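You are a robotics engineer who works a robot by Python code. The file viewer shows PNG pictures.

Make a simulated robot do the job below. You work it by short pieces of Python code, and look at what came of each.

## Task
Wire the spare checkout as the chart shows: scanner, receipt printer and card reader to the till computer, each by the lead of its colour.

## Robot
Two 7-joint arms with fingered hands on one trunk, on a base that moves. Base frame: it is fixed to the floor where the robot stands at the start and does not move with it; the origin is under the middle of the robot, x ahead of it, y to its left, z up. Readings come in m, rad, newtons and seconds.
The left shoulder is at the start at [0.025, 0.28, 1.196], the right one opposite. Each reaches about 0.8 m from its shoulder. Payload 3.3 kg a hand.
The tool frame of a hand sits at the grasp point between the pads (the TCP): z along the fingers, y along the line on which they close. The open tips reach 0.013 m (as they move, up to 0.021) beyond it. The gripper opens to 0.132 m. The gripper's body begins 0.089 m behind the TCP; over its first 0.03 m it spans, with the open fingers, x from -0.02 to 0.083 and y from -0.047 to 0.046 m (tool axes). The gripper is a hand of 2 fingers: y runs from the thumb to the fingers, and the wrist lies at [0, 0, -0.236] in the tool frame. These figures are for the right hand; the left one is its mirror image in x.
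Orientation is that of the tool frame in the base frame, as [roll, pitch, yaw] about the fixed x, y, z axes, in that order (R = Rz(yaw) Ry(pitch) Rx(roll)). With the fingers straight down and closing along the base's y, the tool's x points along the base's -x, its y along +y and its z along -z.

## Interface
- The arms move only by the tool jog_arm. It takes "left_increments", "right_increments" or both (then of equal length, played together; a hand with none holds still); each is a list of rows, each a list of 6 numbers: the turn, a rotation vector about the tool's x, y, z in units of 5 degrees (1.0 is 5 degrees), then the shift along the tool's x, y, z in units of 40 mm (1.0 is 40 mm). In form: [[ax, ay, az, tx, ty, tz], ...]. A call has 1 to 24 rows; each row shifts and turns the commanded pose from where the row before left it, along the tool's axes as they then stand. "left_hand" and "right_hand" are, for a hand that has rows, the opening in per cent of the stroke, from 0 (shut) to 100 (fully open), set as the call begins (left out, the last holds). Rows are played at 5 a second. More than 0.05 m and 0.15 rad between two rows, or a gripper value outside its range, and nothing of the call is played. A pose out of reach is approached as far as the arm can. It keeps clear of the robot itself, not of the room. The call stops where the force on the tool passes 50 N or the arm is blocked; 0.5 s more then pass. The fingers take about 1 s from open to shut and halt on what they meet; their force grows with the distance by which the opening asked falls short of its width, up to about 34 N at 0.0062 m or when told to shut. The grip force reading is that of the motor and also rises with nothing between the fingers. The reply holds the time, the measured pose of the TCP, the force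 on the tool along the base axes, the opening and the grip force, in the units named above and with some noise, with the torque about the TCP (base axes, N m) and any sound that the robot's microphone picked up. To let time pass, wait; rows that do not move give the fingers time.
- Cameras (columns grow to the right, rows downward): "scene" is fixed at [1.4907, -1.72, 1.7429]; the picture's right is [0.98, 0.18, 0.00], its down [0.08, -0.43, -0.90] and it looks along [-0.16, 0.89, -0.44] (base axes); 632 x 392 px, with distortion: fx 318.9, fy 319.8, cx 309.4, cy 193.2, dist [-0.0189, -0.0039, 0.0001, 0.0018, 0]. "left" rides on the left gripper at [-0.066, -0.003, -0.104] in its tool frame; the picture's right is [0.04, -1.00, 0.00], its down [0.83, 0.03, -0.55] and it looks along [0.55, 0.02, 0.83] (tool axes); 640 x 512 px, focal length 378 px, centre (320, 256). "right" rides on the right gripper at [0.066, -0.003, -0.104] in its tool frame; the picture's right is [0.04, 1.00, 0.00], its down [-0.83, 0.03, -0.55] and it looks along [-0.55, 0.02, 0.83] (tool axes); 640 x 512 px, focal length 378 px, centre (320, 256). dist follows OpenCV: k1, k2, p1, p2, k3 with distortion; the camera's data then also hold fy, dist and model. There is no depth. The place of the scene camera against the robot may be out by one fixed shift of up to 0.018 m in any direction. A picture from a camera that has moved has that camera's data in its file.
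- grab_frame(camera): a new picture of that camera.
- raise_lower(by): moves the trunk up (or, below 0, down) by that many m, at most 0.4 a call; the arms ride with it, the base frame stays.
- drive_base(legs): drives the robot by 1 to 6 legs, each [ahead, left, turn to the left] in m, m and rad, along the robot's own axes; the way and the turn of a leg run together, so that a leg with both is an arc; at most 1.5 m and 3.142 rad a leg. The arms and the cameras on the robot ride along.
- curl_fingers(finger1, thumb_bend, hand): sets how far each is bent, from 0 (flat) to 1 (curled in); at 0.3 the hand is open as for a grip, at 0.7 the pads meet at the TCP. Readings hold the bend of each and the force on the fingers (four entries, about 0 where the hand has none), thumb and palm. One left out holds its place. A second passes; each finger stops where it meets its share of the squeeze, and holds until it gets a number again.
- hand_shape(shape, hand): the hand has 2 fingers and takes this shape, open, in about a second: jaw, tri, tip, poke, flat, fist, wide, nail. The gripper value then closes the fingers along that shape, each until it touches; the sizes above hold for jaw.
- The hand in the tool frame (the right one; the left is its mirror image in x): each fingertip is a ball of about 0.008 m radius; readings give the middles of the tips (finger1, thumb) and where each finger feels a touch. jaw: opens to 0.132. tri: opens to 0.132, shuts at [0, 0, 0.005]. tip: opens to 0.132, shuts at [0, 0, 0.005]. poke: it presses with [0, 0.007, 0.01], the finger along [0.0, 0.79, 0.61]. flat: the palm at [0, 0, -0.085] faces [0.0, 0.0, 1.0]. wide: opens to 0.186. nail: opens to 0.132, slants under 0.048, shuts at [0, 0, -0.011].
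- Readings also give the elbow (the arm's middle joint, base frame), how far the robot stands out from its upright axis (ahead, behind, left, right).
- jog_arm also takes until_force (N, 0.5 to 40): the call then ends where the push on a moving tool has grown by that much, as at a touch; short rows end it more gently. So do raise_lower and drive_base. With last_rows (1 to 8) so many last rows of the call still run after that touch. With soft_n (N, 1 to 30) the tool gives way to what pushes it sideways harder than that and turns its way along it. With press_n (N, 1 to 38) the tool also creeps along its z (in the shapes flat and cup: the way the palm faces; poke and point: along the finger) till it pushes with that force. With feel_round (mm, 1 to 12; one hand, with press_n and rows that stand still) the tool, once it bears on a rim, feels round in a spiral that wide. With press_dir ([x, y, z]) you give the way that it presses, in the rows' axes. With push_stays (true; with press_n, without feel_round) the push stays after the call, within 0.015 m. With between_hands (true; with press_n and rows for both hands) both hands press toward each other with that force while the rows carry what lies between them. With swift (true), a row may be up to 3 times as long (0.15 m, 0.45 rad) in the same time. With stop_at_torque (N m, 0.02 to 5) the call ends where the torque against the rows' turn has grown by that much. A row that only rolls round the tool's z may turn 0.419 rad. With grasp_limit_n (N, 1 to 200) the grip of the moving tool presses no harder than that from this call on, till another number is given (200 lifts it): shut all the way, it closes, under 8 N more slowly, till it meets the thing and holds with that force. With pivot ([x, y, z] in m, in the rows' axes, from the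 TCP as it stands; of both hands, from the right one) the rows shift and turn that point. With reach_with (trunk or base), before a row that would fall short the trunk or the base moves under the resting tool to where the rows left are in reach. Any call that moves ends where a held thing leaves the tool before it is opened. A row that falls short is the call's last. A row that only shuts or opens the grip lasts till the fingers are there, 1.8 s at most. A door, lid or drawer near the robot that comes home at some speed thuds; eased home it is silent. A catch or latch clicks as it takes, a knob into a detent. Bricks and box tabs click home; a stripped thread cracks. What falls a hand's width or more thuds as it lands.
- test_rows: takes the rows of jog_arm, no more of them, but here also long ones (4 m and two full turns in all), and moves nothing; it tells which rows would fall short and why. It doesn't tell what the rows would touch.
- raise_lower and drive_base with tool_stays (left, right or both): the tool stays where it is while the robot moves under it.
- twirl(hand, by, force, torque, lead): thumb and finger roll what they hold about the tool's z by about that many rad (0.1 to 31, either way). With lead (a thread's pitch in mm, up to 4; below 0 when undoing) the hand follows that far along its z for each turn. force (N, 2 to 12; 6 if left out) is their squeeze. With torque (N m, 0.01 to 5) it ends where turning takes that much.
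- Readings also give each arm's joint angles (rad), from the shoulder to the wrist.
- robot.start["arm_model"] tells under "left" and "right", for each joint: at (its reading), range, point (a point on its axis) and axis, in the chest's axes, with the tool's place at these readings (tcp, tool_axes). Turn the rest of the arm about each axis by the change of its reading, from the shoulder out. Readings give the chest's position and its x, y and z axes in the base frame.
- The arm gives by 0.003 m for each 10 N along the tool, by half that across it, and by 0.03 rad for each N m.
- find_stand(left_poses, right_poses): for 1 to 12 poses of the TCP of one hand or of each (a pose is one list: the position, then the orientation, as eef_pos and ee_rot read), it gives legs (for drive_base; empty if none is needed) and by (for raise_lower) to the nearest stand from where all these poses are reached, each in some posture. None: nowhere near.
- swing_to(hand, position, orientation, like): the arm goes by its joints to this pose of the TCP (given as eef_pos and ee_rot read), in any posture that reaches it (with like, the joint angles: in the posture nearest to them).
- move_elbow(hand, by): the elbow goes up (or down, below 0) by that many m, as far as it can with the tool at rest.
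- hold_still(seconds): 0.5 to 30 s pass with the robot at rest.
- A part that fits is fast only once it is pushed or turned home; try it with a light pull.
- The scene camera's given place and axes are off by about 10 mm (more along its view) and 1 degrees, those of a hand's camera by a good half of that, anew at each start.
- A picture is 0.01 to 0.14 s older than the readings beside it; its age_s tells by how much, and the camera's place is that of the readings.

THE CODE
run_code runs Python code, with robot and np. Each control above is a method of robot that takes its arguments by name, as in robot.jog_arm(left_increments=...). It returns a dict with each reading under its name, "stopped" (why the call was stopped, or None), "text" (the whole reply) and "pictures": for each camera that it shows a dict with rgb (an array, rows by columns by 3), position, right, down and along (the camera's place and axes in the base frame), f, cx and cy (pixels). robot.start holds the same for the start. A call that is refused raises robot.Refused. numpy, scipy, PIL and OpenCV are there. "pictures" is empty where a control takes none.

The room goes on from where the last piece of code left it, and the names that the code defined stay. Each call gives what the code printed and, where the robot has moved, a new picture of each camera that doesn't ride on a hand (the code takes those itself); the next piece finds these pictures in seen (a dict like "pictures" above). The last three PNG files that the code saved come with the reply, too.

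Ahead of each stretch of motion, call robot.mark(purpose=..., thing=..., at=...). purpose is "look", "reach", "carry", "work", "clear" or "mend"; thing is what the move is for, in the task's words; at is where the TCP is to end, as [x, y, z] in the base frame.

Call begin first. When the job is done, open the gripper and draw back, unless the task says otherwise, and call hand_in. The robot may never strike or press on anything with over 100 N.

Request:
begin()

```text
The code runs in /workdir/runs/start0.
t: 0.0
left_eef_pos: [0.2774, 0.0555, 1.2478]
left_ee_rot: [3.139, -0.002, -3.141]
left_contact_force: [-0.7, -0.6, 0.2]
left_wrist_torque: [-0.02, 0.02, 0.02]
left_width: 0.1319
left_gripper_force: 0.1
left_shape: jaw
left_bend: [0.3, 0.3]
left_finger forces: [0.0, 0.0, 0.0, 0.0, 0.1, 0.0]
left_fingertips: [[0.0003, 0.0741, 0.0052], [-0.0002, -0.0744, 0.005]]
left_joint angles: [2.962, -0.154, -2.14, 1.368, -1.19, 1.473, -1.754]
left_elbow: [0.0986, 0.2133, 1.4698]
right_eef_pos: [0.2444, -0.5588, 1.2339]
right_ee_rot: [3.14, 0.0, 3.139]
right_contact_force: [0.4, 0.2, -0.4]
right_wrist_torque: [-0.02, -0.03, 0.0]
right_width: 0.1316
right_gripper_force: 0.1
right_shape: jaw
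right_bend: [0.3, 0.3]
right_finger forces: [0.0, 0.0, 0.1, 0.1, 0.0, 0.0]
right_fingertips: [[-0.0003, 0.0738, 0.0052], [-0.0005, -0.0742, 0.0049]]
right_joint angles: [2.964, 0.192, 1.977, 1.388, 1.002, 1.435, 1.4]
right_elbow: [0.0947, -0.3581, 1.4705]
trunk travel left (down, up): [-0.477, 0.284]
robot x, y, heading: [0.0001, 0.0025, 0.003]
stands out: [0.37, 0.28, 0.337, 0.643]
chest position: [0.0077, -0.0031, 1.1949]
chest axes: [[0.9996, 0.0001, -0.0275], [0.0, 1.0, 0.0019], [0.0275, -0.0019, 0.9996]]
at 0 s; pictures: scene
```

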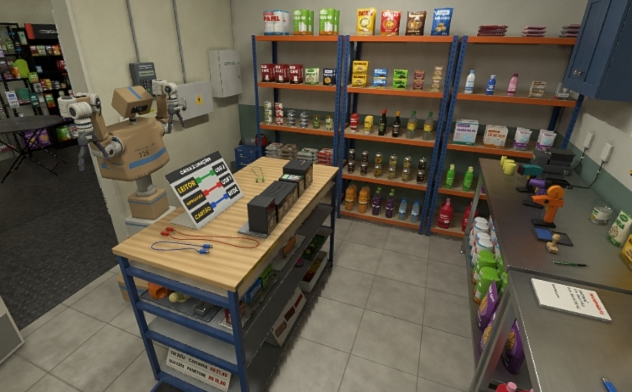

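```python
import numpy as np, cv2
from PIL import Image
print(robot.start.keys())
print(robot.start.get('arm_model'))
P={}
for c in ['scene','left','right']:
    r=robot.grab_frame(camera=c)
    print(r.keys())
    p=r['pictures'][c]; P[c]=p
    print({k:v for k,v in p.items() if k!='rgb'})
im=Image.fromarray(P['scene']['rgb']).crop((100,120,360,320)).resize((1300,1000),Image.LANCZOS); im.save('s.png')
Image.fromarray(P['left']['rgb']).save('l.png'); Image.fromarray(P['right']['rgb']).save('r.png')
```

```text
dict_keys(['stopped', 'text', 't', 'left_eef_pos', 'left_ee_rot', 'left_contact_force', 'left_wrist_torque', 'left_width', 'left_gripper_force', 'left_shape', 'left_bend', 'left_finger forces', 'left_fingertips', 'left_joint angles', 'left_elbow', 'right_eef_pos', 'right_ee_rot', 'right_contact_force', 'right_wrist_torque', 'right_width', 'right_gripper_force', 'right_shape', 'right_bend', 'right_finger forces', 'right_fingertips', 'right_joint angles', 'right_elbow', 'trunk travel left (down, up)', 'robot x, y, heading', 'stands out', 'chest position', 'chest axes', 'pictures', 'arm_model'])
{'left': {'at': [2.96252, -0.15289, -2.1403, 1.36781, -1.19049, 1.47253, -1.75336], 'range': [[-1.15192, 2.96706], [-0.40143, 2.56563], [-2.56563, 2.56563], [0.03491, 2.51327], [-1.46608, 1.46608], [-2.00713, 2.00713], [-3.00197, 3.00197]], 'point': [[0.0174, 0.2165, 0.0005], [0.0174, 0.2825, 0.0003], [0.0326, 0.2694, 0.0854], [0.0825, 0.2151, 0.2775], [0.1899, 0.0482, 0.302], [0.2593, 0.061, 0.297], [0.2609, 0.0608, 0.2421]], 'axis': [[-0.0001, -1.0, 0.0019], [-0.9844, 0.0004, 0.1761], [-0.174, 0.1505, -0.9732], [0.8435, 0.5327, -0.0685], [-0.068, -0.0206, -0.9975], [-0.1816, 0.9833, -0.0079], [-0.0286, 0.0028, 0.9996]], 'slides': [False, False, False, False, False, False, False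], 'tcp': [0.2661, 0.0603, 0.0608], 'tool_axes': [[-0.9996, -0.0002, -0.0286], [-0.0001, 1.0, -0.0028], [0.0286, -0.0028, -0.9996]]}, 'right': {'at': [2.96322, 0.19251, 1.97693, 1.38684, 1.00112, 1.43431, 1.39888], 'range': [[-1.15192, 2.96706], [-0.40143, 2.56563], [-2.56563, 2.56563], [0.03491, 2.51327], [-1.46608, 1.46608], [-2.00713, 2.00713], [-3.00197, 3.00197]], 'point': [[0.0174, -0.2119, 0.0013], [0.0174, -0.2779, 0.0014], [0.0324, -0.2945, 0.0859], [0.0776, -0.3586, 0.2761], [0.1565, -0.5417, 0.2924], [0.2258, -0.5538, 0.285], [0.2275, -0.5539, 0.23]], 'axis': [[-0.0001, -1.0, 0.0019], [0.9845, -0.0004, -0.1753], [0.172, -0.1895, 0.9667], [0.9177, 0.3876, -0.0873], [0.1036, -0.0213, 0.9944], [0.1719, 0.9851, 0.0032], [0.0307, -0.0021, -0.9995]], 'slides': [False, False, False, False, False, False, False], 'tcp': [0.2331, -0.5543, 0.0487], 'tool_axes': [[-0.9995, 0.0009, -0.0307], [0.001, 1.0, -0.0021], [0.0307, -0.0021, -0.9995]]}}
dict_keys(['stopped', 'text', 'taken', 'pictures'])
{'position': array([ 1.4907, -1.72  ,  1.7429]), 'right': array([0.9831, 0.1832, 0.    ]), 'down': array([ 0.0798, -0.4281, -0.9002]), 'along': array([-0.1649,  0.885 , -0.4355]), 'f': 318.9, 'cx': 309.4, 'cy': 193.2, 'fy': 319.8, 'dist': array([-0.0189, -0.0039,  0.0001,  0.0018,  0.    ]), 'model': 'radial', 'age_s': 0.085}
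dict_keys(['stopped', 'text', 'taken', 'pictures'])
{'position': array([0.3449, 0.0521, 1.352 ]), 'right': array([-4.220e-02, -9.991e-01, -5.000e-04]), 'down': array([-0.8314,  0.0348,  0.5545]), 'along': array([-0.554 ,  0.0239, -0.8322]), 'f': 378.5, 'cx': 320.0, 'cy': 256.0, 'age_s': 0.045}
dict_keys(['stopped', 'text', 'taken', 'pictures'])
{'position': array([ 0.1774, -0.5615,  1.3381]), 'right': array([-0.0399,  0.9992,  0.0014]), 'down': array([0.8324, 0.0324, 0.5532]), 'along': array([ 0.5527,  0.0232, -0.833 ]), 'f': 378.5, 'cx': 320.0, 'cy': 256.0, 'age_s': 0.042}
at 0 s; pictures: s.png, l.png, r.png
```

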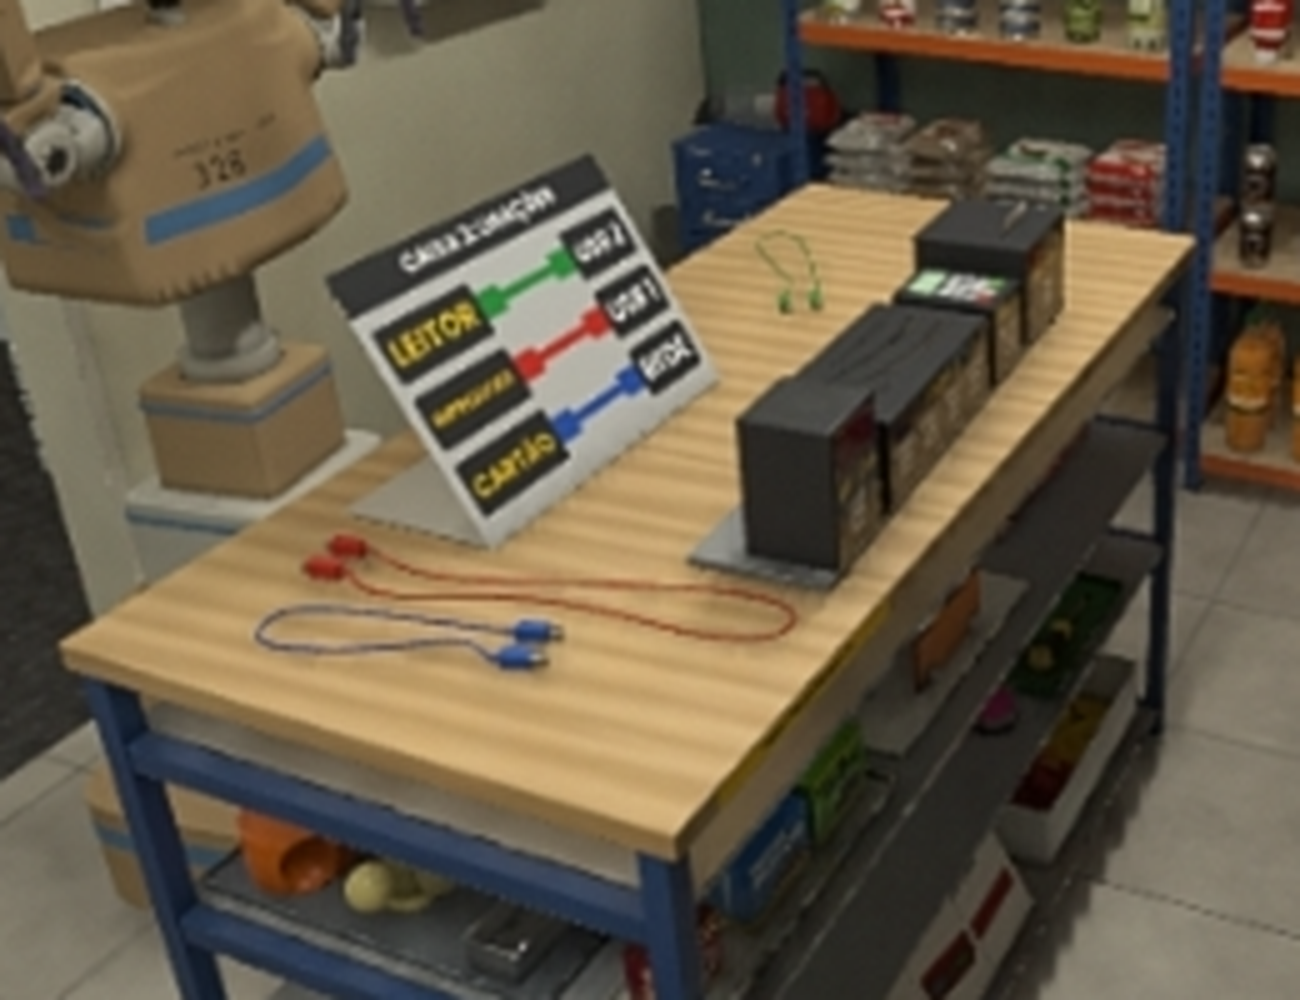

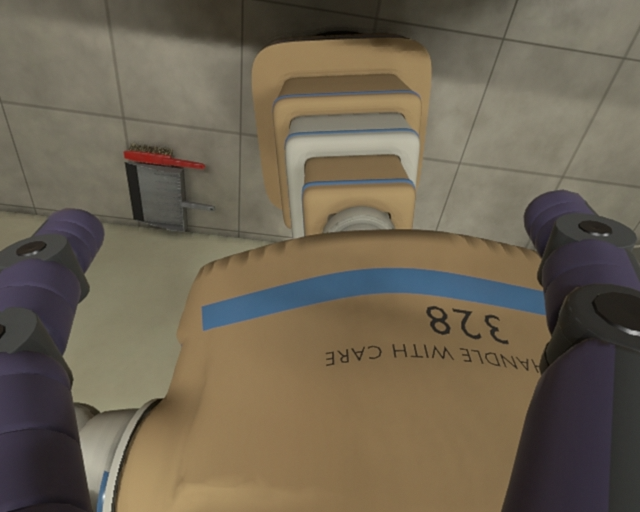

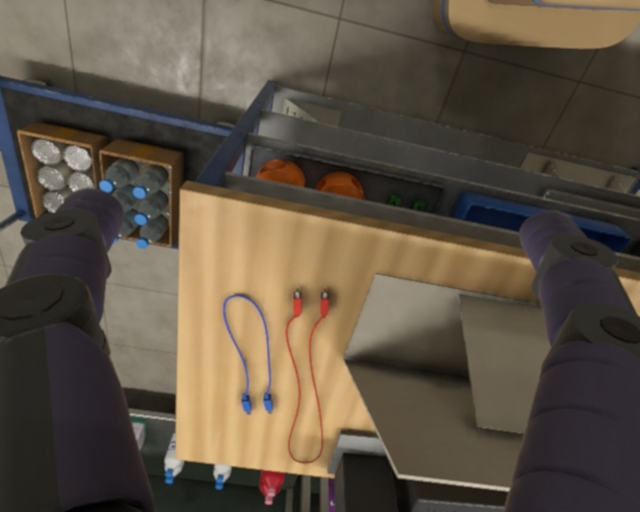

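```python
from scipy.spatial.transform import Rotation as Rot
def ray(p,u,v):
    fy=p.get('fy',p['f'])
    if 'dist' in p:
        K=np.array([[p['f'],0,p['cx']],[0,fy,p['cy']],[0,0,1]])
        x,y=cv2.undistortPoints(np.array([[[u,v]]],float),K,np.array(p['dist']))[0,0]
    else:
        x=(u-p['cx'])/p['f']; y=(v-p['cy'])/fy
    d=x*np.array(p['right'])+y*np.array(p['down'])+np.array(p['along'])
    return np.array(p['position']), d/np.linalg.norm(d)
def onz(p,u,v,z):
    o,d=ray(p,u,v); return o+d*(z-o[2])/d[2]
def tri(obs):
    A=np.zeros((3,3));b=np.zeros(3);rs=[]
    for p,u,v in obs:
        o,d=ray(p,u,v);M=np.eye(3)-np.outer(d,d);A+=M;b+=M@o;rs.append((o,M))
    X=np.linalg.solve(A,b)
    return X,[round(float(np.linalg.norm(M@(X-o))),4) for o,M in rs]
def proj(p,X):
    d=np.array(X)-p['position']; x=d@p['right']/(d@p['along']); y=d@p['down']/(d@p['along'])
    if 'dist' in p:
        k1,k2,p1,p2,k3=p['dist'];r2=x*x+y*y;s=1+k1*r2+k2*r2*r2
        x,y=x*s+2*p1*x*y+p2*(r2+2*x*x), y*s+p1*(r2+2*y*y)+2*p2*x*y
    return np.array([p['cx']+p['f']*x,p['cy']+p.get('fy',p['f'])*y])
np.set_printoptions(precision=4,suppress=True)
def avg(c,n=8):
    ps=[robot.grab_frame(camera=c)['pictures'][c] for i in range(n)]
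    p=dict(ps[-1]); p['rgb']=np.mean([q['rgb'].astype(float) for q in ps],0).round().astype(np.uint8)
    for k in ['position','right','down','along']: p[k]=np.mean([q[k] for q in ps],0)
    return p
def crop(p,box,s,name):
    a=p['rgb'] if isinstance(p,dict) else p
    Image.fromarray(a).crop(box).resize((int((box[2]-box[0])*s),int((box[3]-box[1])*s)),Image.BICUBIC).save(name)
S=avg('scene',12); R0=avg('right',4)
def sc(x,y): return (S,100+x/5-.5,120+y/5-.5)
for n,a,b in [('blueA',sc(535,631),(268,402)),('blueB',sc(520,657),(247,403)),('redA',sc(348,546),(325,305)),('redB',sc(325,568),(297,305)),('corner',sc(65,648),(182,182)),('corner2',sc(678,838),(176,459)),('chart',sc(350,513),(376,275)),('chart2',sc(493,546),(345,358))]:
    print(n,tri([a,(R0,*b)]))
crop(S,(230,145,330,250),10,'a.png'); crop(S,(160,145,250,235),11,'b.png'); crop(R0,(200,260,520,512),4,'c.png')
```

```text
blueA (array([ 0.8088, -0.6313,  0.8966]), [0.0041, 0.0041])
blueB (array([ 0.8138, -0.6709,  0.8966]), [0.0046, 0.0046])
redA (array([ 0.5605, -0.5355,  0.8998]), [0.0035, 0.0035])
redB (array([ 0.5619, -0.5777,  0.9007]), [0.0041, 0.0041])
corner (array([ 0.3787, -0.7225,  0.8836]), [0.009, 0.009])
corner2 (array([ 1.0356, -0.8468,  0.8856]), [0.0023, 0.0023])
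chart (array([ 0.5117, -0.4606,  0.8866]), [0.005, 0.005])
chart2 (array([ 0.6923, -0.4935,  0.8879]), [0.0046, 0.0046])
at 0 s; pictures: a.png, b.png, c.png
```

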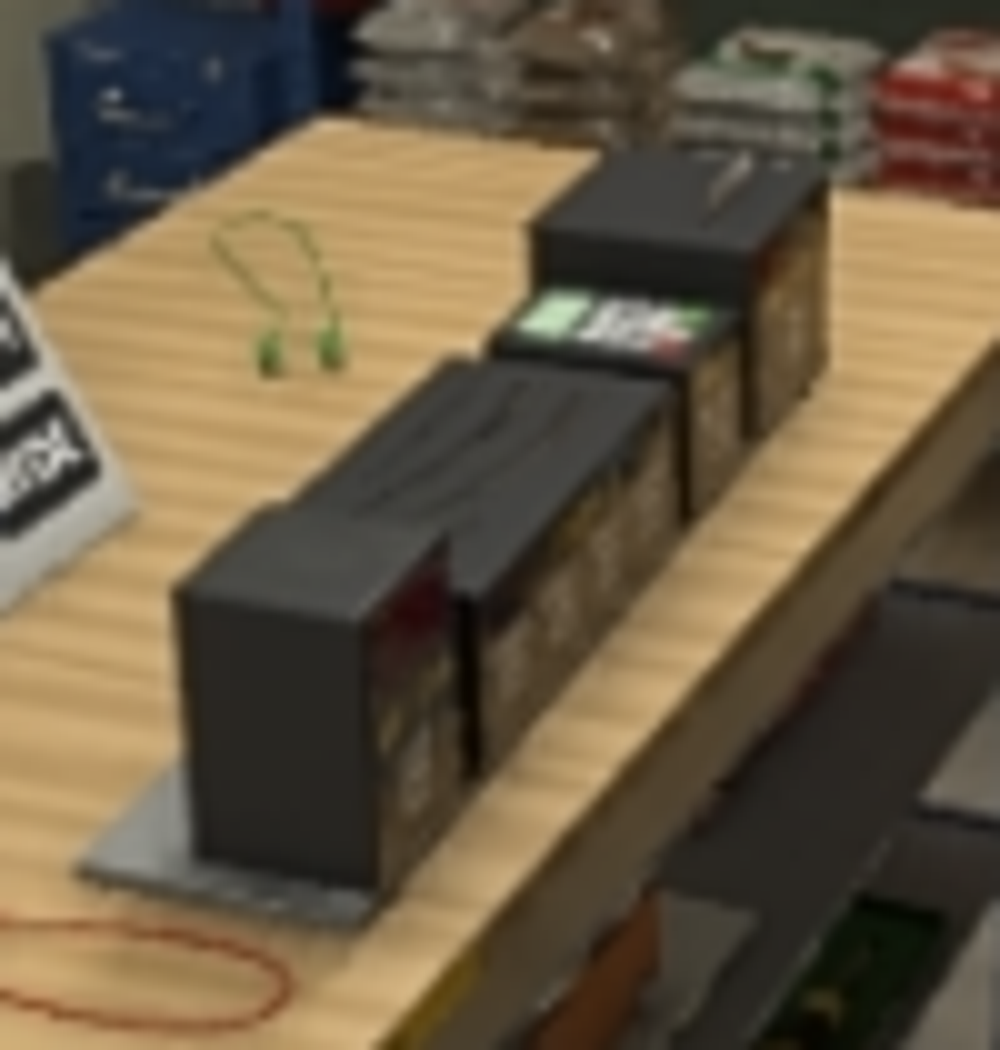

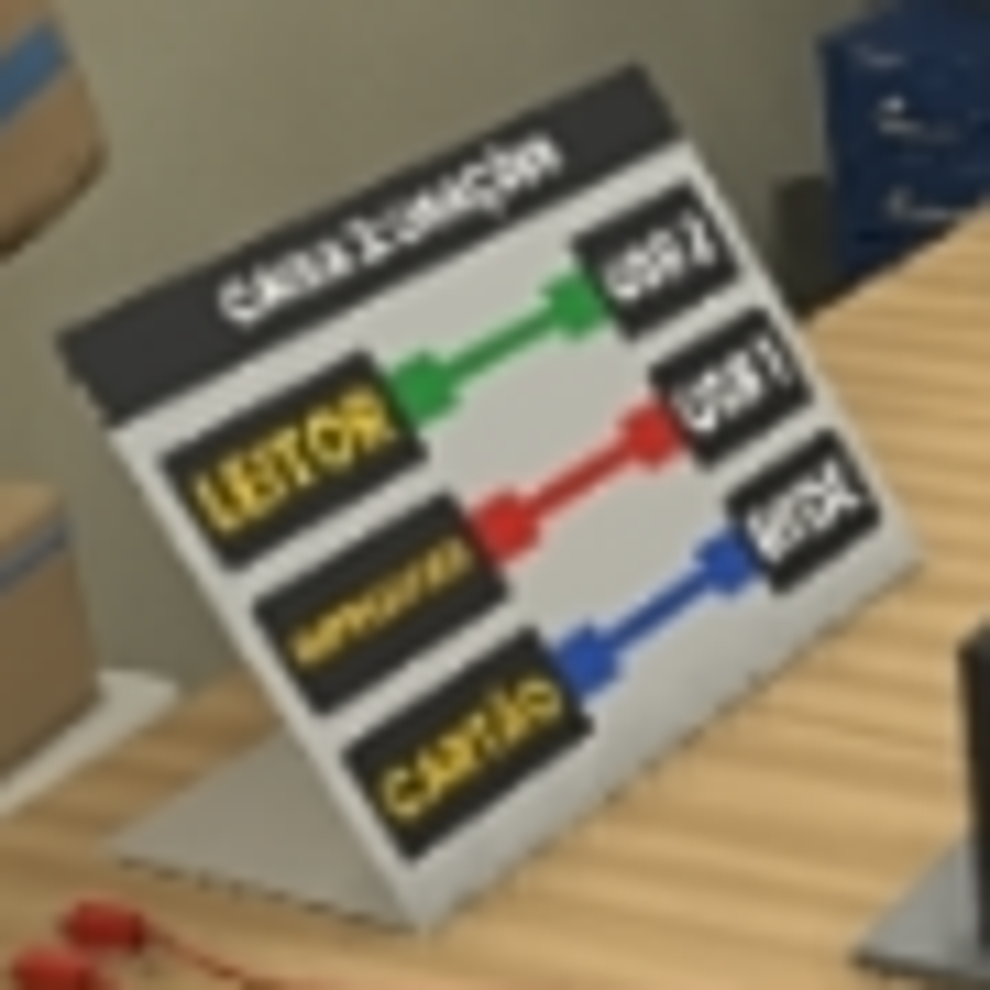

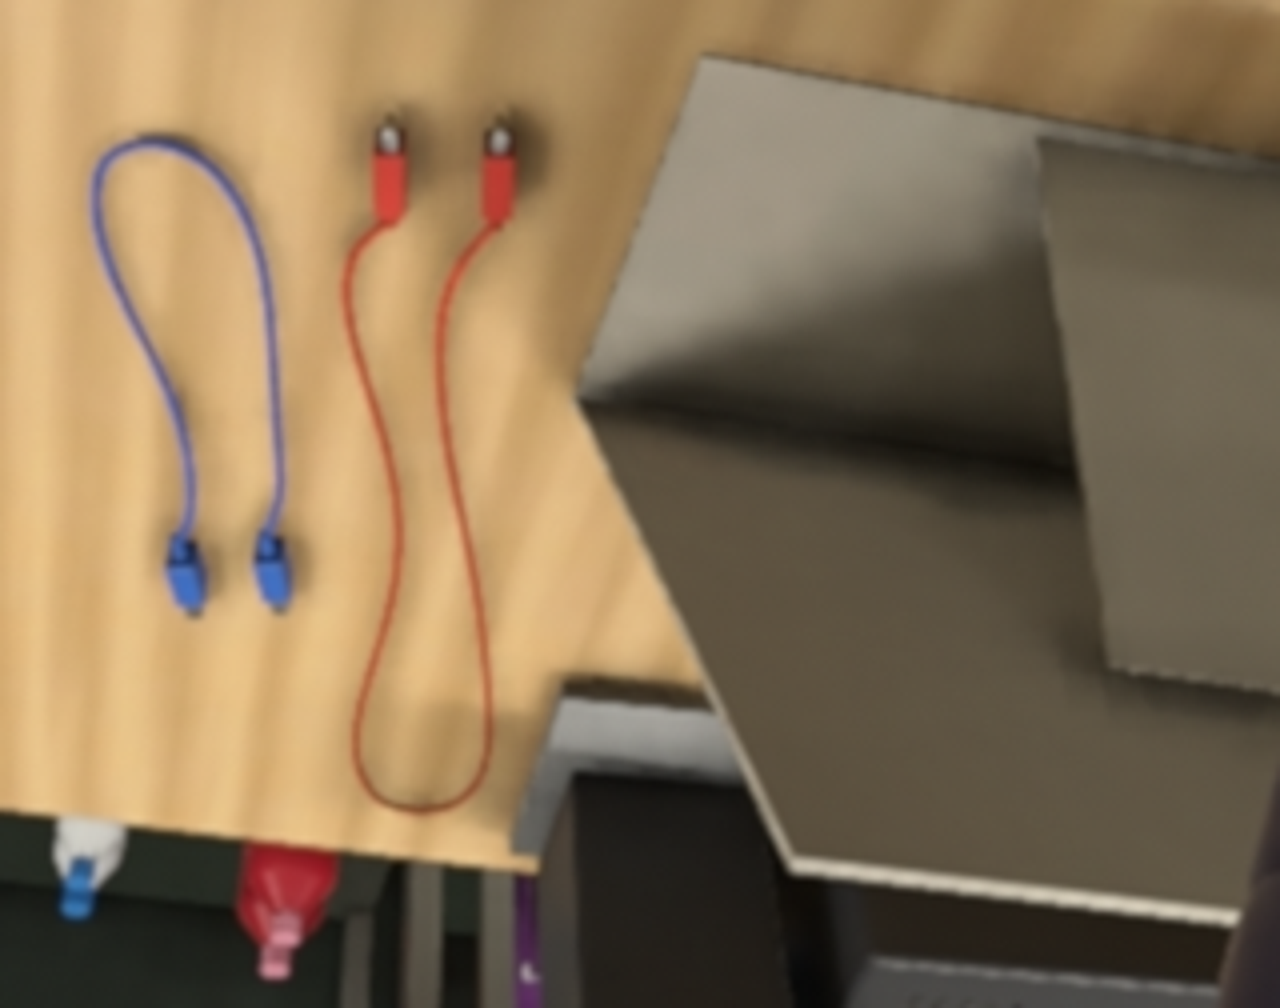

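```python
ZT=0.887
def s2(x,y): return (S,230+x/10-.5,145+y/10-.5)
print('table corners',[onz(*sc(*q),ZT) for q in [(65,648),(678,838),(1193,238),(808,185)]])
print('green',onz(*s2(268,355),ZT+.01),onz(*s2(331,350),ZT+.01),onz(*s2(255,212),ZT))
print('plate',onz(*s2(78,875),ZT),onz(*s2(360,925),ZT))
for q in [(195,855),(380,890),(470,780),(690,520),(750,440),(828,370)]: print(q,onz(*s2(*q),ZT+.006))
print('chart',onz(*sc(717,382),ZT))
crop(S,(0,0,632,392),2.6,'a.png'); crop(S,(316,130,632,392),4.5,'b.png'); crop(S,(0,130,316,392),4.5,'c.png')
```

```text
table corners [array([ 0.3891, -0.7197,  0.887 ]), array([ 1.0369, -0.8455,  0.887 ]), array([1.2946, 0.4938, 0.887 ]), array([0.6576, 0.6163, 0.887 ])]
green [0.7853 0.1322 0.897 ] [0.8241 0.1479 0.897 ] [0.6784 0.4092 0.887 ]
plate [ 0.8969 -0.4769  0.887 ] [ 1.0474 -0.4934  0.887 ]
(195, 855) [ 0.9512 -0.4577  0.893 ]
(380, 890) [ 1.0508 -0.471   0.893 ]
(470, 780) [ 1.0656 -0.3635  0.893 ]
(690, 520) [ 1.113  -0.0494  0.893 ]
(750, 440) [1.126  0.0682 0.893 ]
(828, 370) [1.1553 0.185  0.893 ]
chart [ 0.7767 -0.0915  0.887 ]
at 0 s; pictures: a.png, b.png, c.png
```

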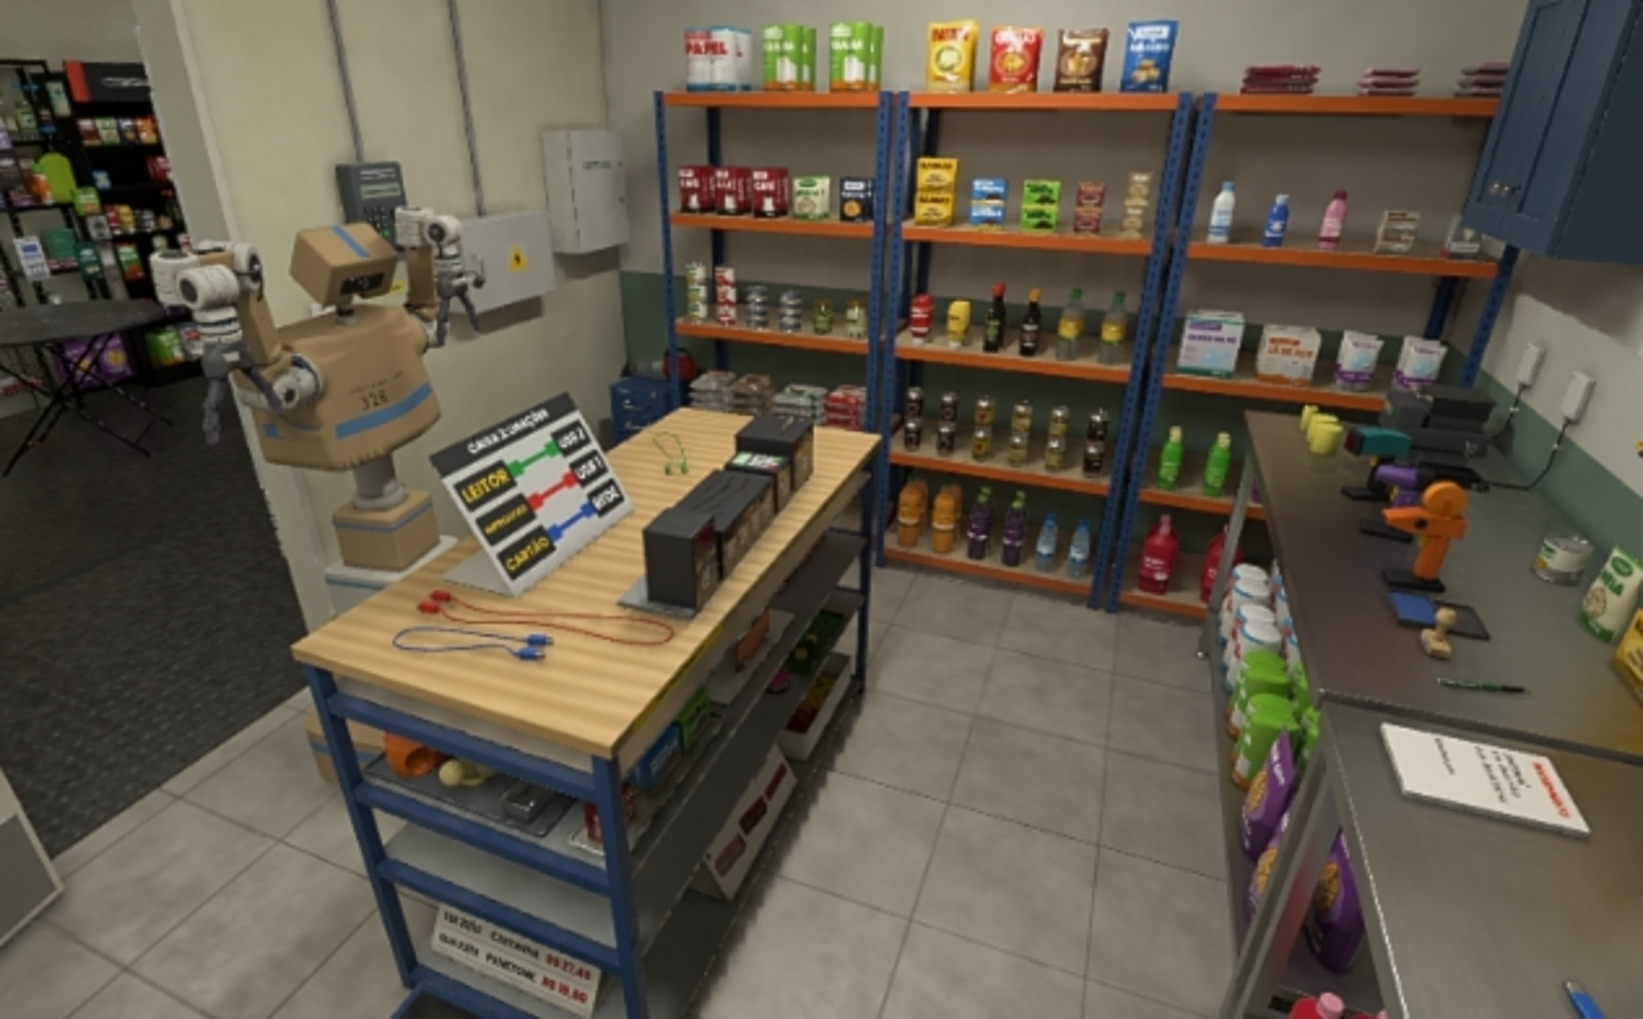

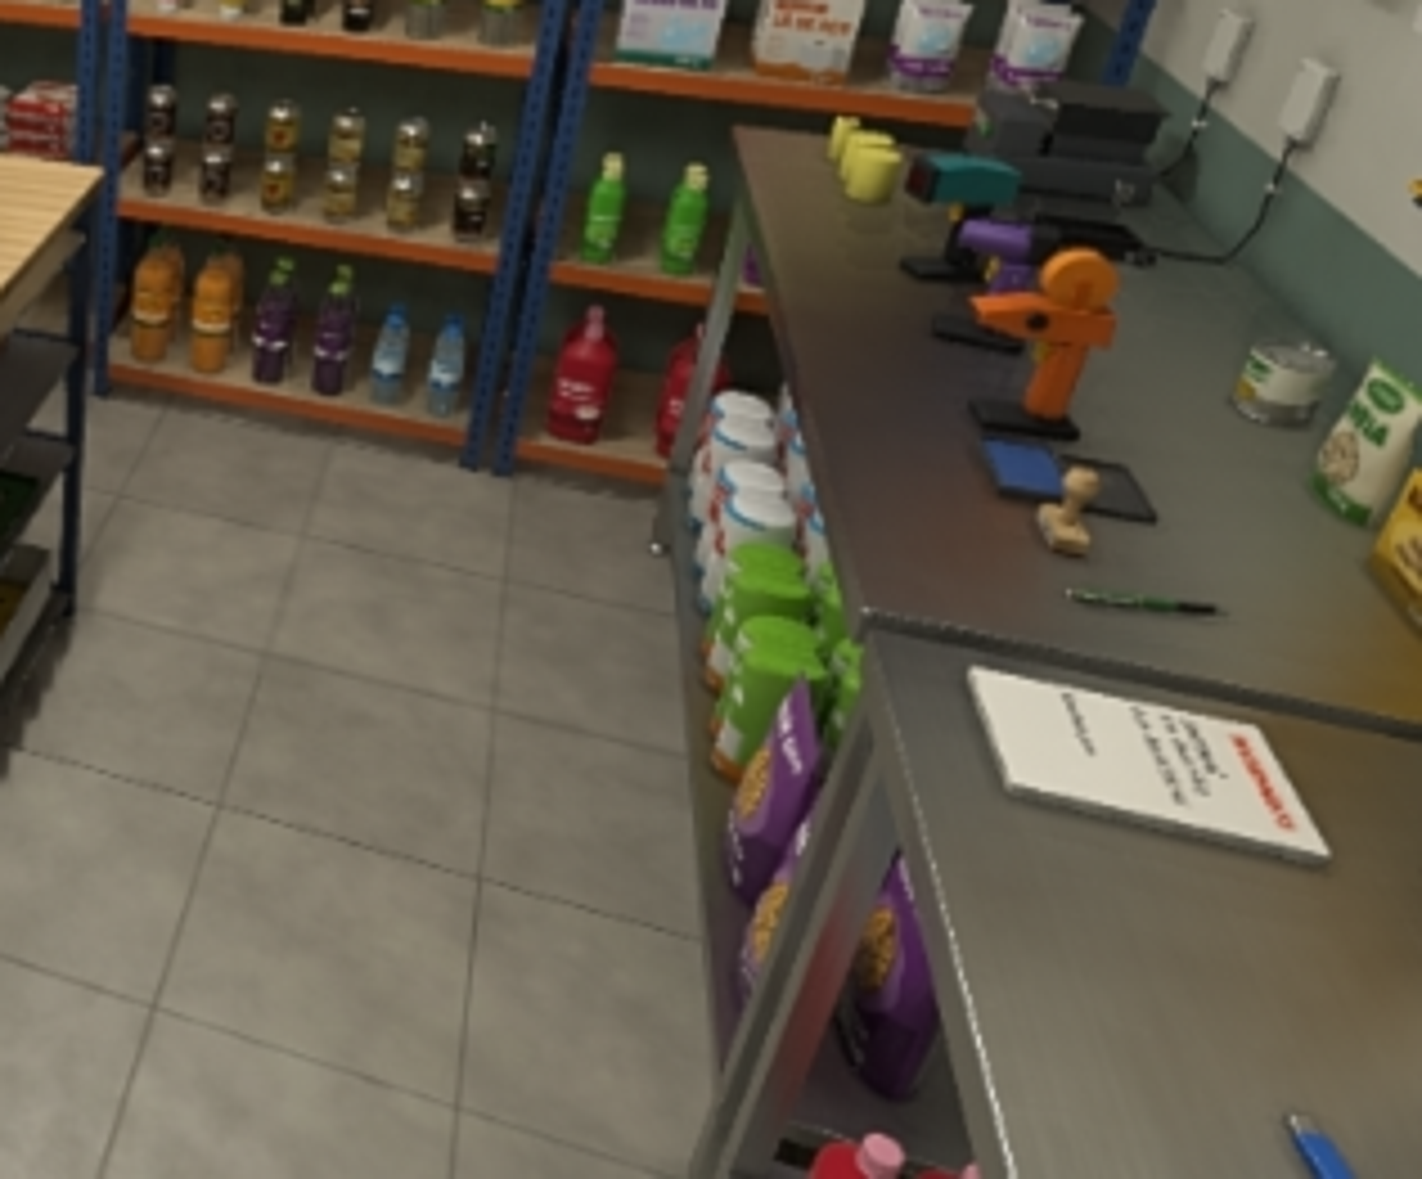

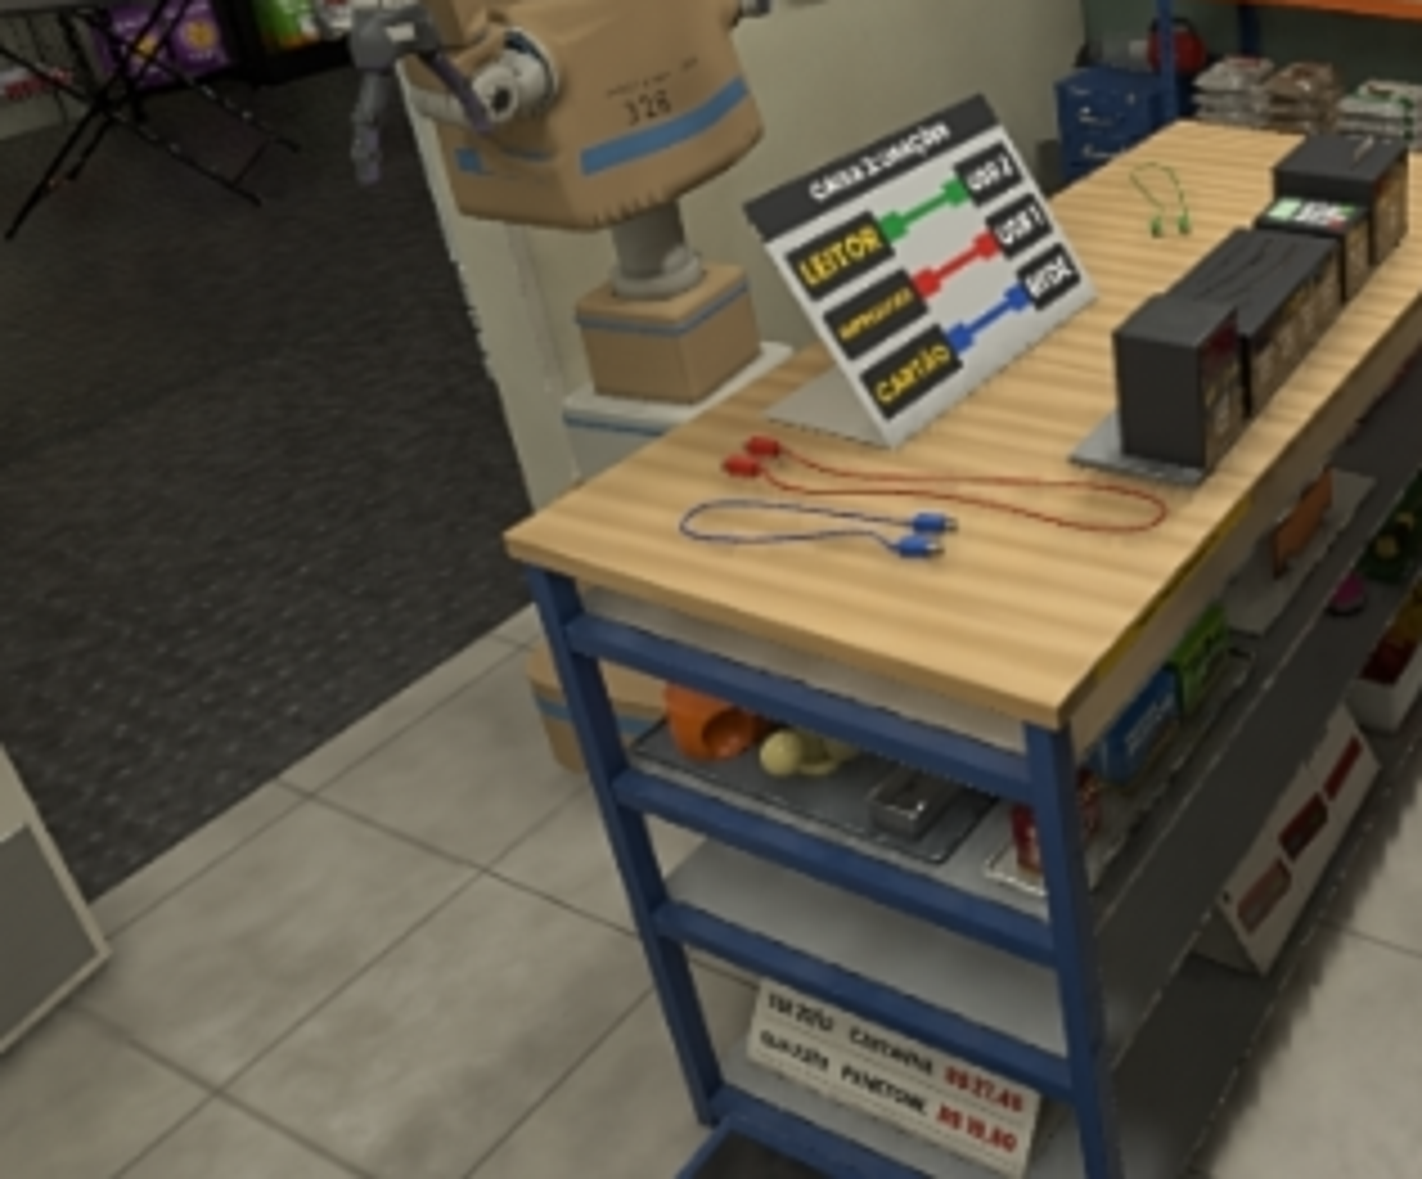

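```python
th=np.arctan2(0.4938+0.8455,1.2946-1.0369)-np.pi/2; print(np.degrees(th))
ex=np.array([np.cos(th),np.sin(th),0]); ey=np.array([-np.sin(th),np.cos(th),0])
def T(X): return np.array([X@ex,X@ey,X[2]])
def sa(x,y): return (S,x/2.6-.5,y/2.6-.5)
def sb(x,y): return (S,316+x/4.5-.5,130+y/4.5-.5)
def scc(x,y): return (S,x/4.5-.5,130+y/4.5-.5)
for n,q,z in [('tc1',sc(65,648),ZT),('tc2',sc(678,838),ZT),('tc3',sc(1193,238),ZT),('tc4',sc(808,185),ZT),
 ('shelf foot',sb(100,395),0),('shelf foot2',sb(470,468),0),('shelf foot3',sb(505,475),0),('tableleg',sb(65,615),0),('counter foot',sb(658,552),0),('counter top',sb(735,128),.9),('counter top2',sb(865,610),.9),('counter top3',sb(1015,1175),.9),
 ('door',scc(90,900),0),('door',scc(530,605),0),('thing',scc(110,962),0),('thing',scc(0,1055),0),('leg',scc(710,1125),0),('trolley',scc(730,1122),.15),('bluebox',scc(1060,85),.6),
 ('trolleyR',(R0,0,82),.15),('trolleyR',(R0,235,133),.15),('trolleyR',(R0,22,218),.15),('box',(R0,18,130),.35),('box',(R0,182,152),.35),('box',(R0,40,217),.35),('leg',(R0,272,85),0),('base',(R0,445,35),.2),('base',(R0,630,45),.2),
 ('wall',(P['left'],0,210),0),('wall',(P['left'],280,240),0),('dustpan',(P['left'],125,152),0.03),('dustpan',(P['left'],205,165),0.03),('base',(P['left'],255,45),0.25),('base',(P['left'],430,42),0.25)]:
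    X=onz(*q,z); print(n,X,T(X))
crop(R0,(0,0,320,512),3,'a.png')
```

```text
-10.891397800220433
tc1 [ 0.3891 -0.7197  0.887 ] [ 0.5181 -0.6332  0.887 ]
tc2 [ 1.0369 -0.8455  0.887 ] [ 1.178  -0.6343  0.887 ]
tc3 [1.2946 0.4938 0.887 ] [1.1779 0.7296 0.887 ]
tc4 [0.6576 0.6163 0.887 ] [0.5293 0.7294 0.887 ]
shelf foot [1.2427 1.2896 0.    ] [0.9766 1.5012 0.    ]
shelf foot2 [2.0817 1.1194 0.    ] [1.8327 1.4926 0.    ]
shelf foot3 [2.154  1.1043 0.    ] [1.9066 1.4914 0.    ]
tableleg [1.264  0.4524 0.    ] [1.1557 0.6831 0.    ]
counter foot [2.4189 0.8667 0.    ] [2.2115 1.3082 0.    ]
counter top [2.3696 0.8653 0.9   ] [2.1635 1.2974 0.9   ]
counter top2 [ 2.1079 -0.5294  0.9   ] [ 2.1699 -0.1216  0.9   ]
counter top3 [ 2.005  -1.0879  0.9   ] [ 2.1745 -0.6894  0.9   ]
door [-0.7166 -0.6164  0.    ] [-0.5872 -0.7407  0.    ]
door [-0.5527  0.1345  0.    ] [-0.5682  0.0277  0.    ]
thing [-0.5804 -0.7002  0.    ] [-0.4376 -0.7973  0.    ]
thing [-0.5882 -0.8556  0.    ] [-0.4159 -0.9513  0.    ]
leg [ 0.4197 -0.7411  0.    ] [ 0.5521 -0.6485  0.    ]
trolley [ 0.5327 -0.8174  0.15  ] [ 0.6775 -0.702   0.15  ]
bluebox [-0.0105  1.6166  0.6   ] [-0.3158  1.5855  0.6   ]
trolleyR [ 0.3998 -1.4745  0.15  ] [ 0.6712 -1.3724  0.15  ]
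trolleyR [ 0.5189 -0.8098  0.15  ] [ 0.6625 -0.6972  0.15  ]
trolleyR [ 0.8459 -1.5855  0.15  ] [ 1.1302 -1.3971  0.15  ]
box [ 0.4757 -1.3231  0.35  ] [ 0.7171 -1.2094  0.35  ]
box [ 0.5168 -0.9124  0.35  ] [ 0.6799 -0.7983  0.35  ]
box [ 0.7279 -1.3592  0.35  ] [ 0.9716 -1.1971  0.35  ]
leg [ 0.4019 -0.7075  0.    ] [ 0.5283 -0.6188  0.    ]
base [ 0.2301 -0.2323  0.2   ] [ 0.2698 -0.1846  0.2   ]
base [0.2333 0.2605 0.2   ] [0.1799 0.2998 0.2   ]
wall [-0.2825  1.3518  0.    ] [-0.5329  1.274   0.    ]
wall [-0.4679  0.2544  0.    ] [-0.5076  0.1614  0.    ]
dustpan [-0.0632  0.7627  0.03  ] [-0.2061  0.737   0.03  ]
dustpan [-0.1225  0.4891  0.03  ] [-0.2127  0.4571  0.03  ]
base [0.2645 0.2221 0.25  ] [0.2178 0.2681 0.25  ]
base [ 0.2524 -0.2231  0.25  ] [ 0.29   -0.1714  0.25  ]
at 0 s; pictures: a.png
```

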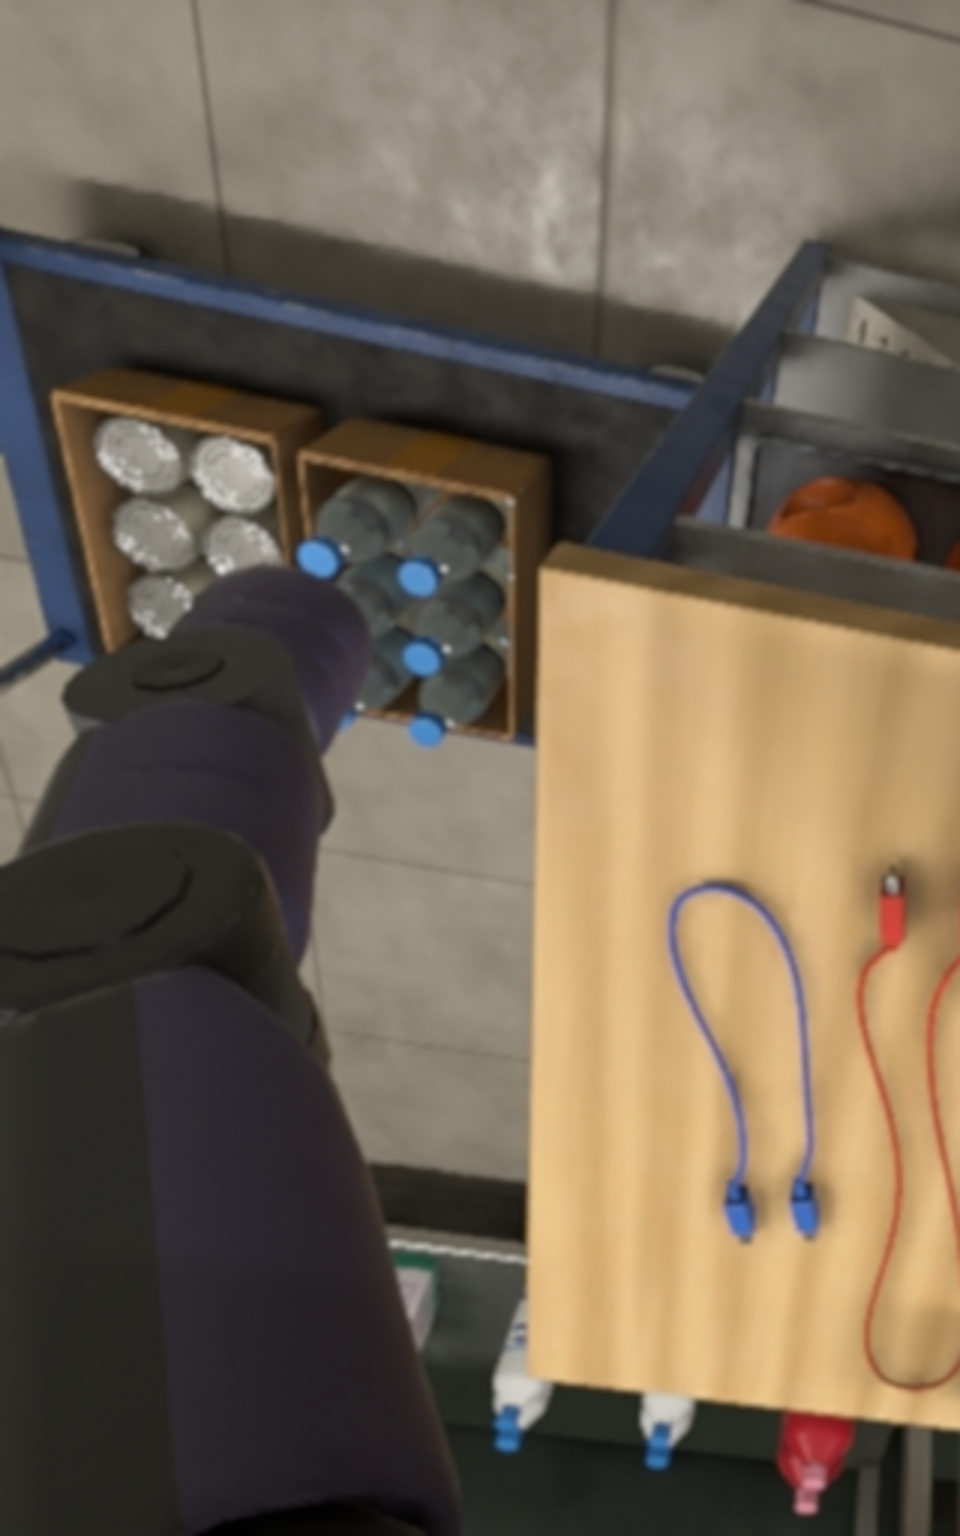

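```python
def Tinv(X): return X[0]*ex+X[1]*ey+np.array([0,0,X[2]])
X,e=tri([sc(328,275),(R0,398,476)]); print('chart top',T(X),e)
def onX(p,u,v,Xv):
    o,d=ray(p,u,v); return T(o+d*(Xv-o@ex)/(d@ex))
for n,q in [('scan top front',(368,622)),('scan top front2',(450,530)),('pc top',(478,598)),('pc top2',(675,385)),('card',(685,368)),('card2',(742,315)),('prn',(752,258)),('prn2',(828,175)),('sock scan',(417,765)),('s1',(518,650)),('s2',(563,580)),('s3',(605,520)),('s4',(648,460)),('sc',(715,420)),('sp',(793,320))]:
    print(n,onX(*s2(*q),1.122))
for n,q in [('gA',(268,355)),('gB',(331,350)),('gA rear',(272,335)),('gA tip',(268,376)),('gB rear',(331,330)),('gB tip',(332,370)),('loop',(255,212))]:
    print(n,T(onz(*s2(*q),ZT+.009)))
AM=robot.start['arm_model']
def fk(h,q,pts=False):
    m=AM[h]; R=np.eye(3); t=np.zeros(3); PP=[];AA=[]
    for i in range(7):
        a=np.array(m['axis'][i]);a=a/np.linalg.norm(a);p=np.array(m['point'][i])
        PP.append(R@p+t);AA.append(R@a)
        Ri=Rot.from_rotvec(a*(q[i]-m['at'][i])).as_matrix()
        t=R@(p-Ri@p)+t; R=R@Ri
    p=R@np.array(m['tcp'])+t; Rt=R@np.array(m['tool_axes']).T
    return (p,Rt,np.array(PP),np.array(AA)) if pts else (p,Rt)
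st=robot.start
Cp=np.array(st['chest position']);CR=np.array(st['chest axes']).T
for h in ['left','right']:
    p,Rt=fk(h,st[h+'_joint angles']); print(Cp+CR@p,st[h+'_eef_pos'],Rot.from_matrix(CR@Rt).as_euler('xyz'),st[h+'_ee_rot'])
def toolR(h,yaw,tilt):
    # plug direction yaw (base frame), fingers tilted by tilt from straight down toward the plug tip; camera behind
    f=np.array([np.cos(yaw),np.sin(yaw),0]); z=f*np.sin(tilt)+np.array([0,0,-np.cos(tilt)])
    c=-f*np.cos(tilt)+np.array([0,0,-np.sin(tilt)])
    x=c if h=='right' else -c
    return np.array([x,np.cross(z,x),z]).T
def pose6(p,R): return [float(v) for v in list(p)+list(Rot.from_matrix(R).as_euler('xyz'))]
D=np.radians
for h,pt,yaw in [('right',(0.781,0.301,0.9),-54),('left',(0.746,0.278,0.9),-54),('right',(0.655,-0.46,0.9),180),('right',(0.92,-0.5,0.9),0),('right',(1.15,0,0.95),180)]:
    r=robot.find_stand(**{h+'_poses':[pose6(Tinv(np.array(pt)),toolR(h,th+D(yaw),D(30)))]}); print(h,pt,r['text'])
```

```text
chart top [ 0.6304 -0.3555  1.1574] [0.006, 0.006]
scan top front [ 1.122  -0.2602  1.0386]
scan top front2 [ 1.122  -0.1755  1.0471]
pc top [ 1.122  -0.15    0.9972]
pc top2 [1.122  0.0987 1.0106]
card [1.122  0.1131 1.0152]
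card2 [1.122  0.1981 1.0145]
prn [1.122  0.2142 1.0445]
prn2 [1.122  0.3394 1.0534]
sock scan [ 1.122  -0.2221  0.9403]
s1 [ 1.122  -0.1088  0.9465]
s2 [ 1.122  -0.0531  0.9604]
s3 [1.122  0.0013 0.9708]
s4 [1.122  0.0596 0.9811]
sc [1.122  0.1556 0.9647]
sp [1.122  0.28   0.9792]
gA [0.7449 0.2802 0.896 ]
gB [0.7801 0.303  0.896 ]
gA rear [0.7303 0.3109 0.896 ]
gA tip [0.7624 0.2499 0.896 ]
gB rear [0.7634 0.3331 0.896 ]
gB tip [0.7969 0.274  0.896 ]
loop [0.6014 0.5097 0.896 ]
[0.2752 0.0569 1.2481] [0.2774, 0.0555, 1.2478] [ 3.1414 -0.      3.1401] [3.139, -0.002, -3.141]
[ 0.2418 -0.5571  1.2361] [0.2444, -0.5588, 1.2339] [3.141  0.0029 3.1405] [3.14, 0.0, 3.139]
right (0.781, 0.301, 0.9) legs: [[0.225, 0.3, 0.0], [0.0, 0.0, 0.524]]
by: 0.0
left (0.746, 0.278, 0.9) legs: [[0.225, 0.075, 0.0], [0.0, 0.0, -0.262]]
by: 0.0
right (0.655, -0.46, 0.9) legs: [[0.15, -0.225, 0.0], [0.0, 0.0, 0.262]]
by: 0.0
right (0.92, -0.5, 0.9) legs: [[0.15, -0.225, 0.0], [0.0, 0.0, 0.524]]
by: 0.0
right (1.15, 0, 0.95) legs: None
by: None
at 0 s; pictures: scene
```

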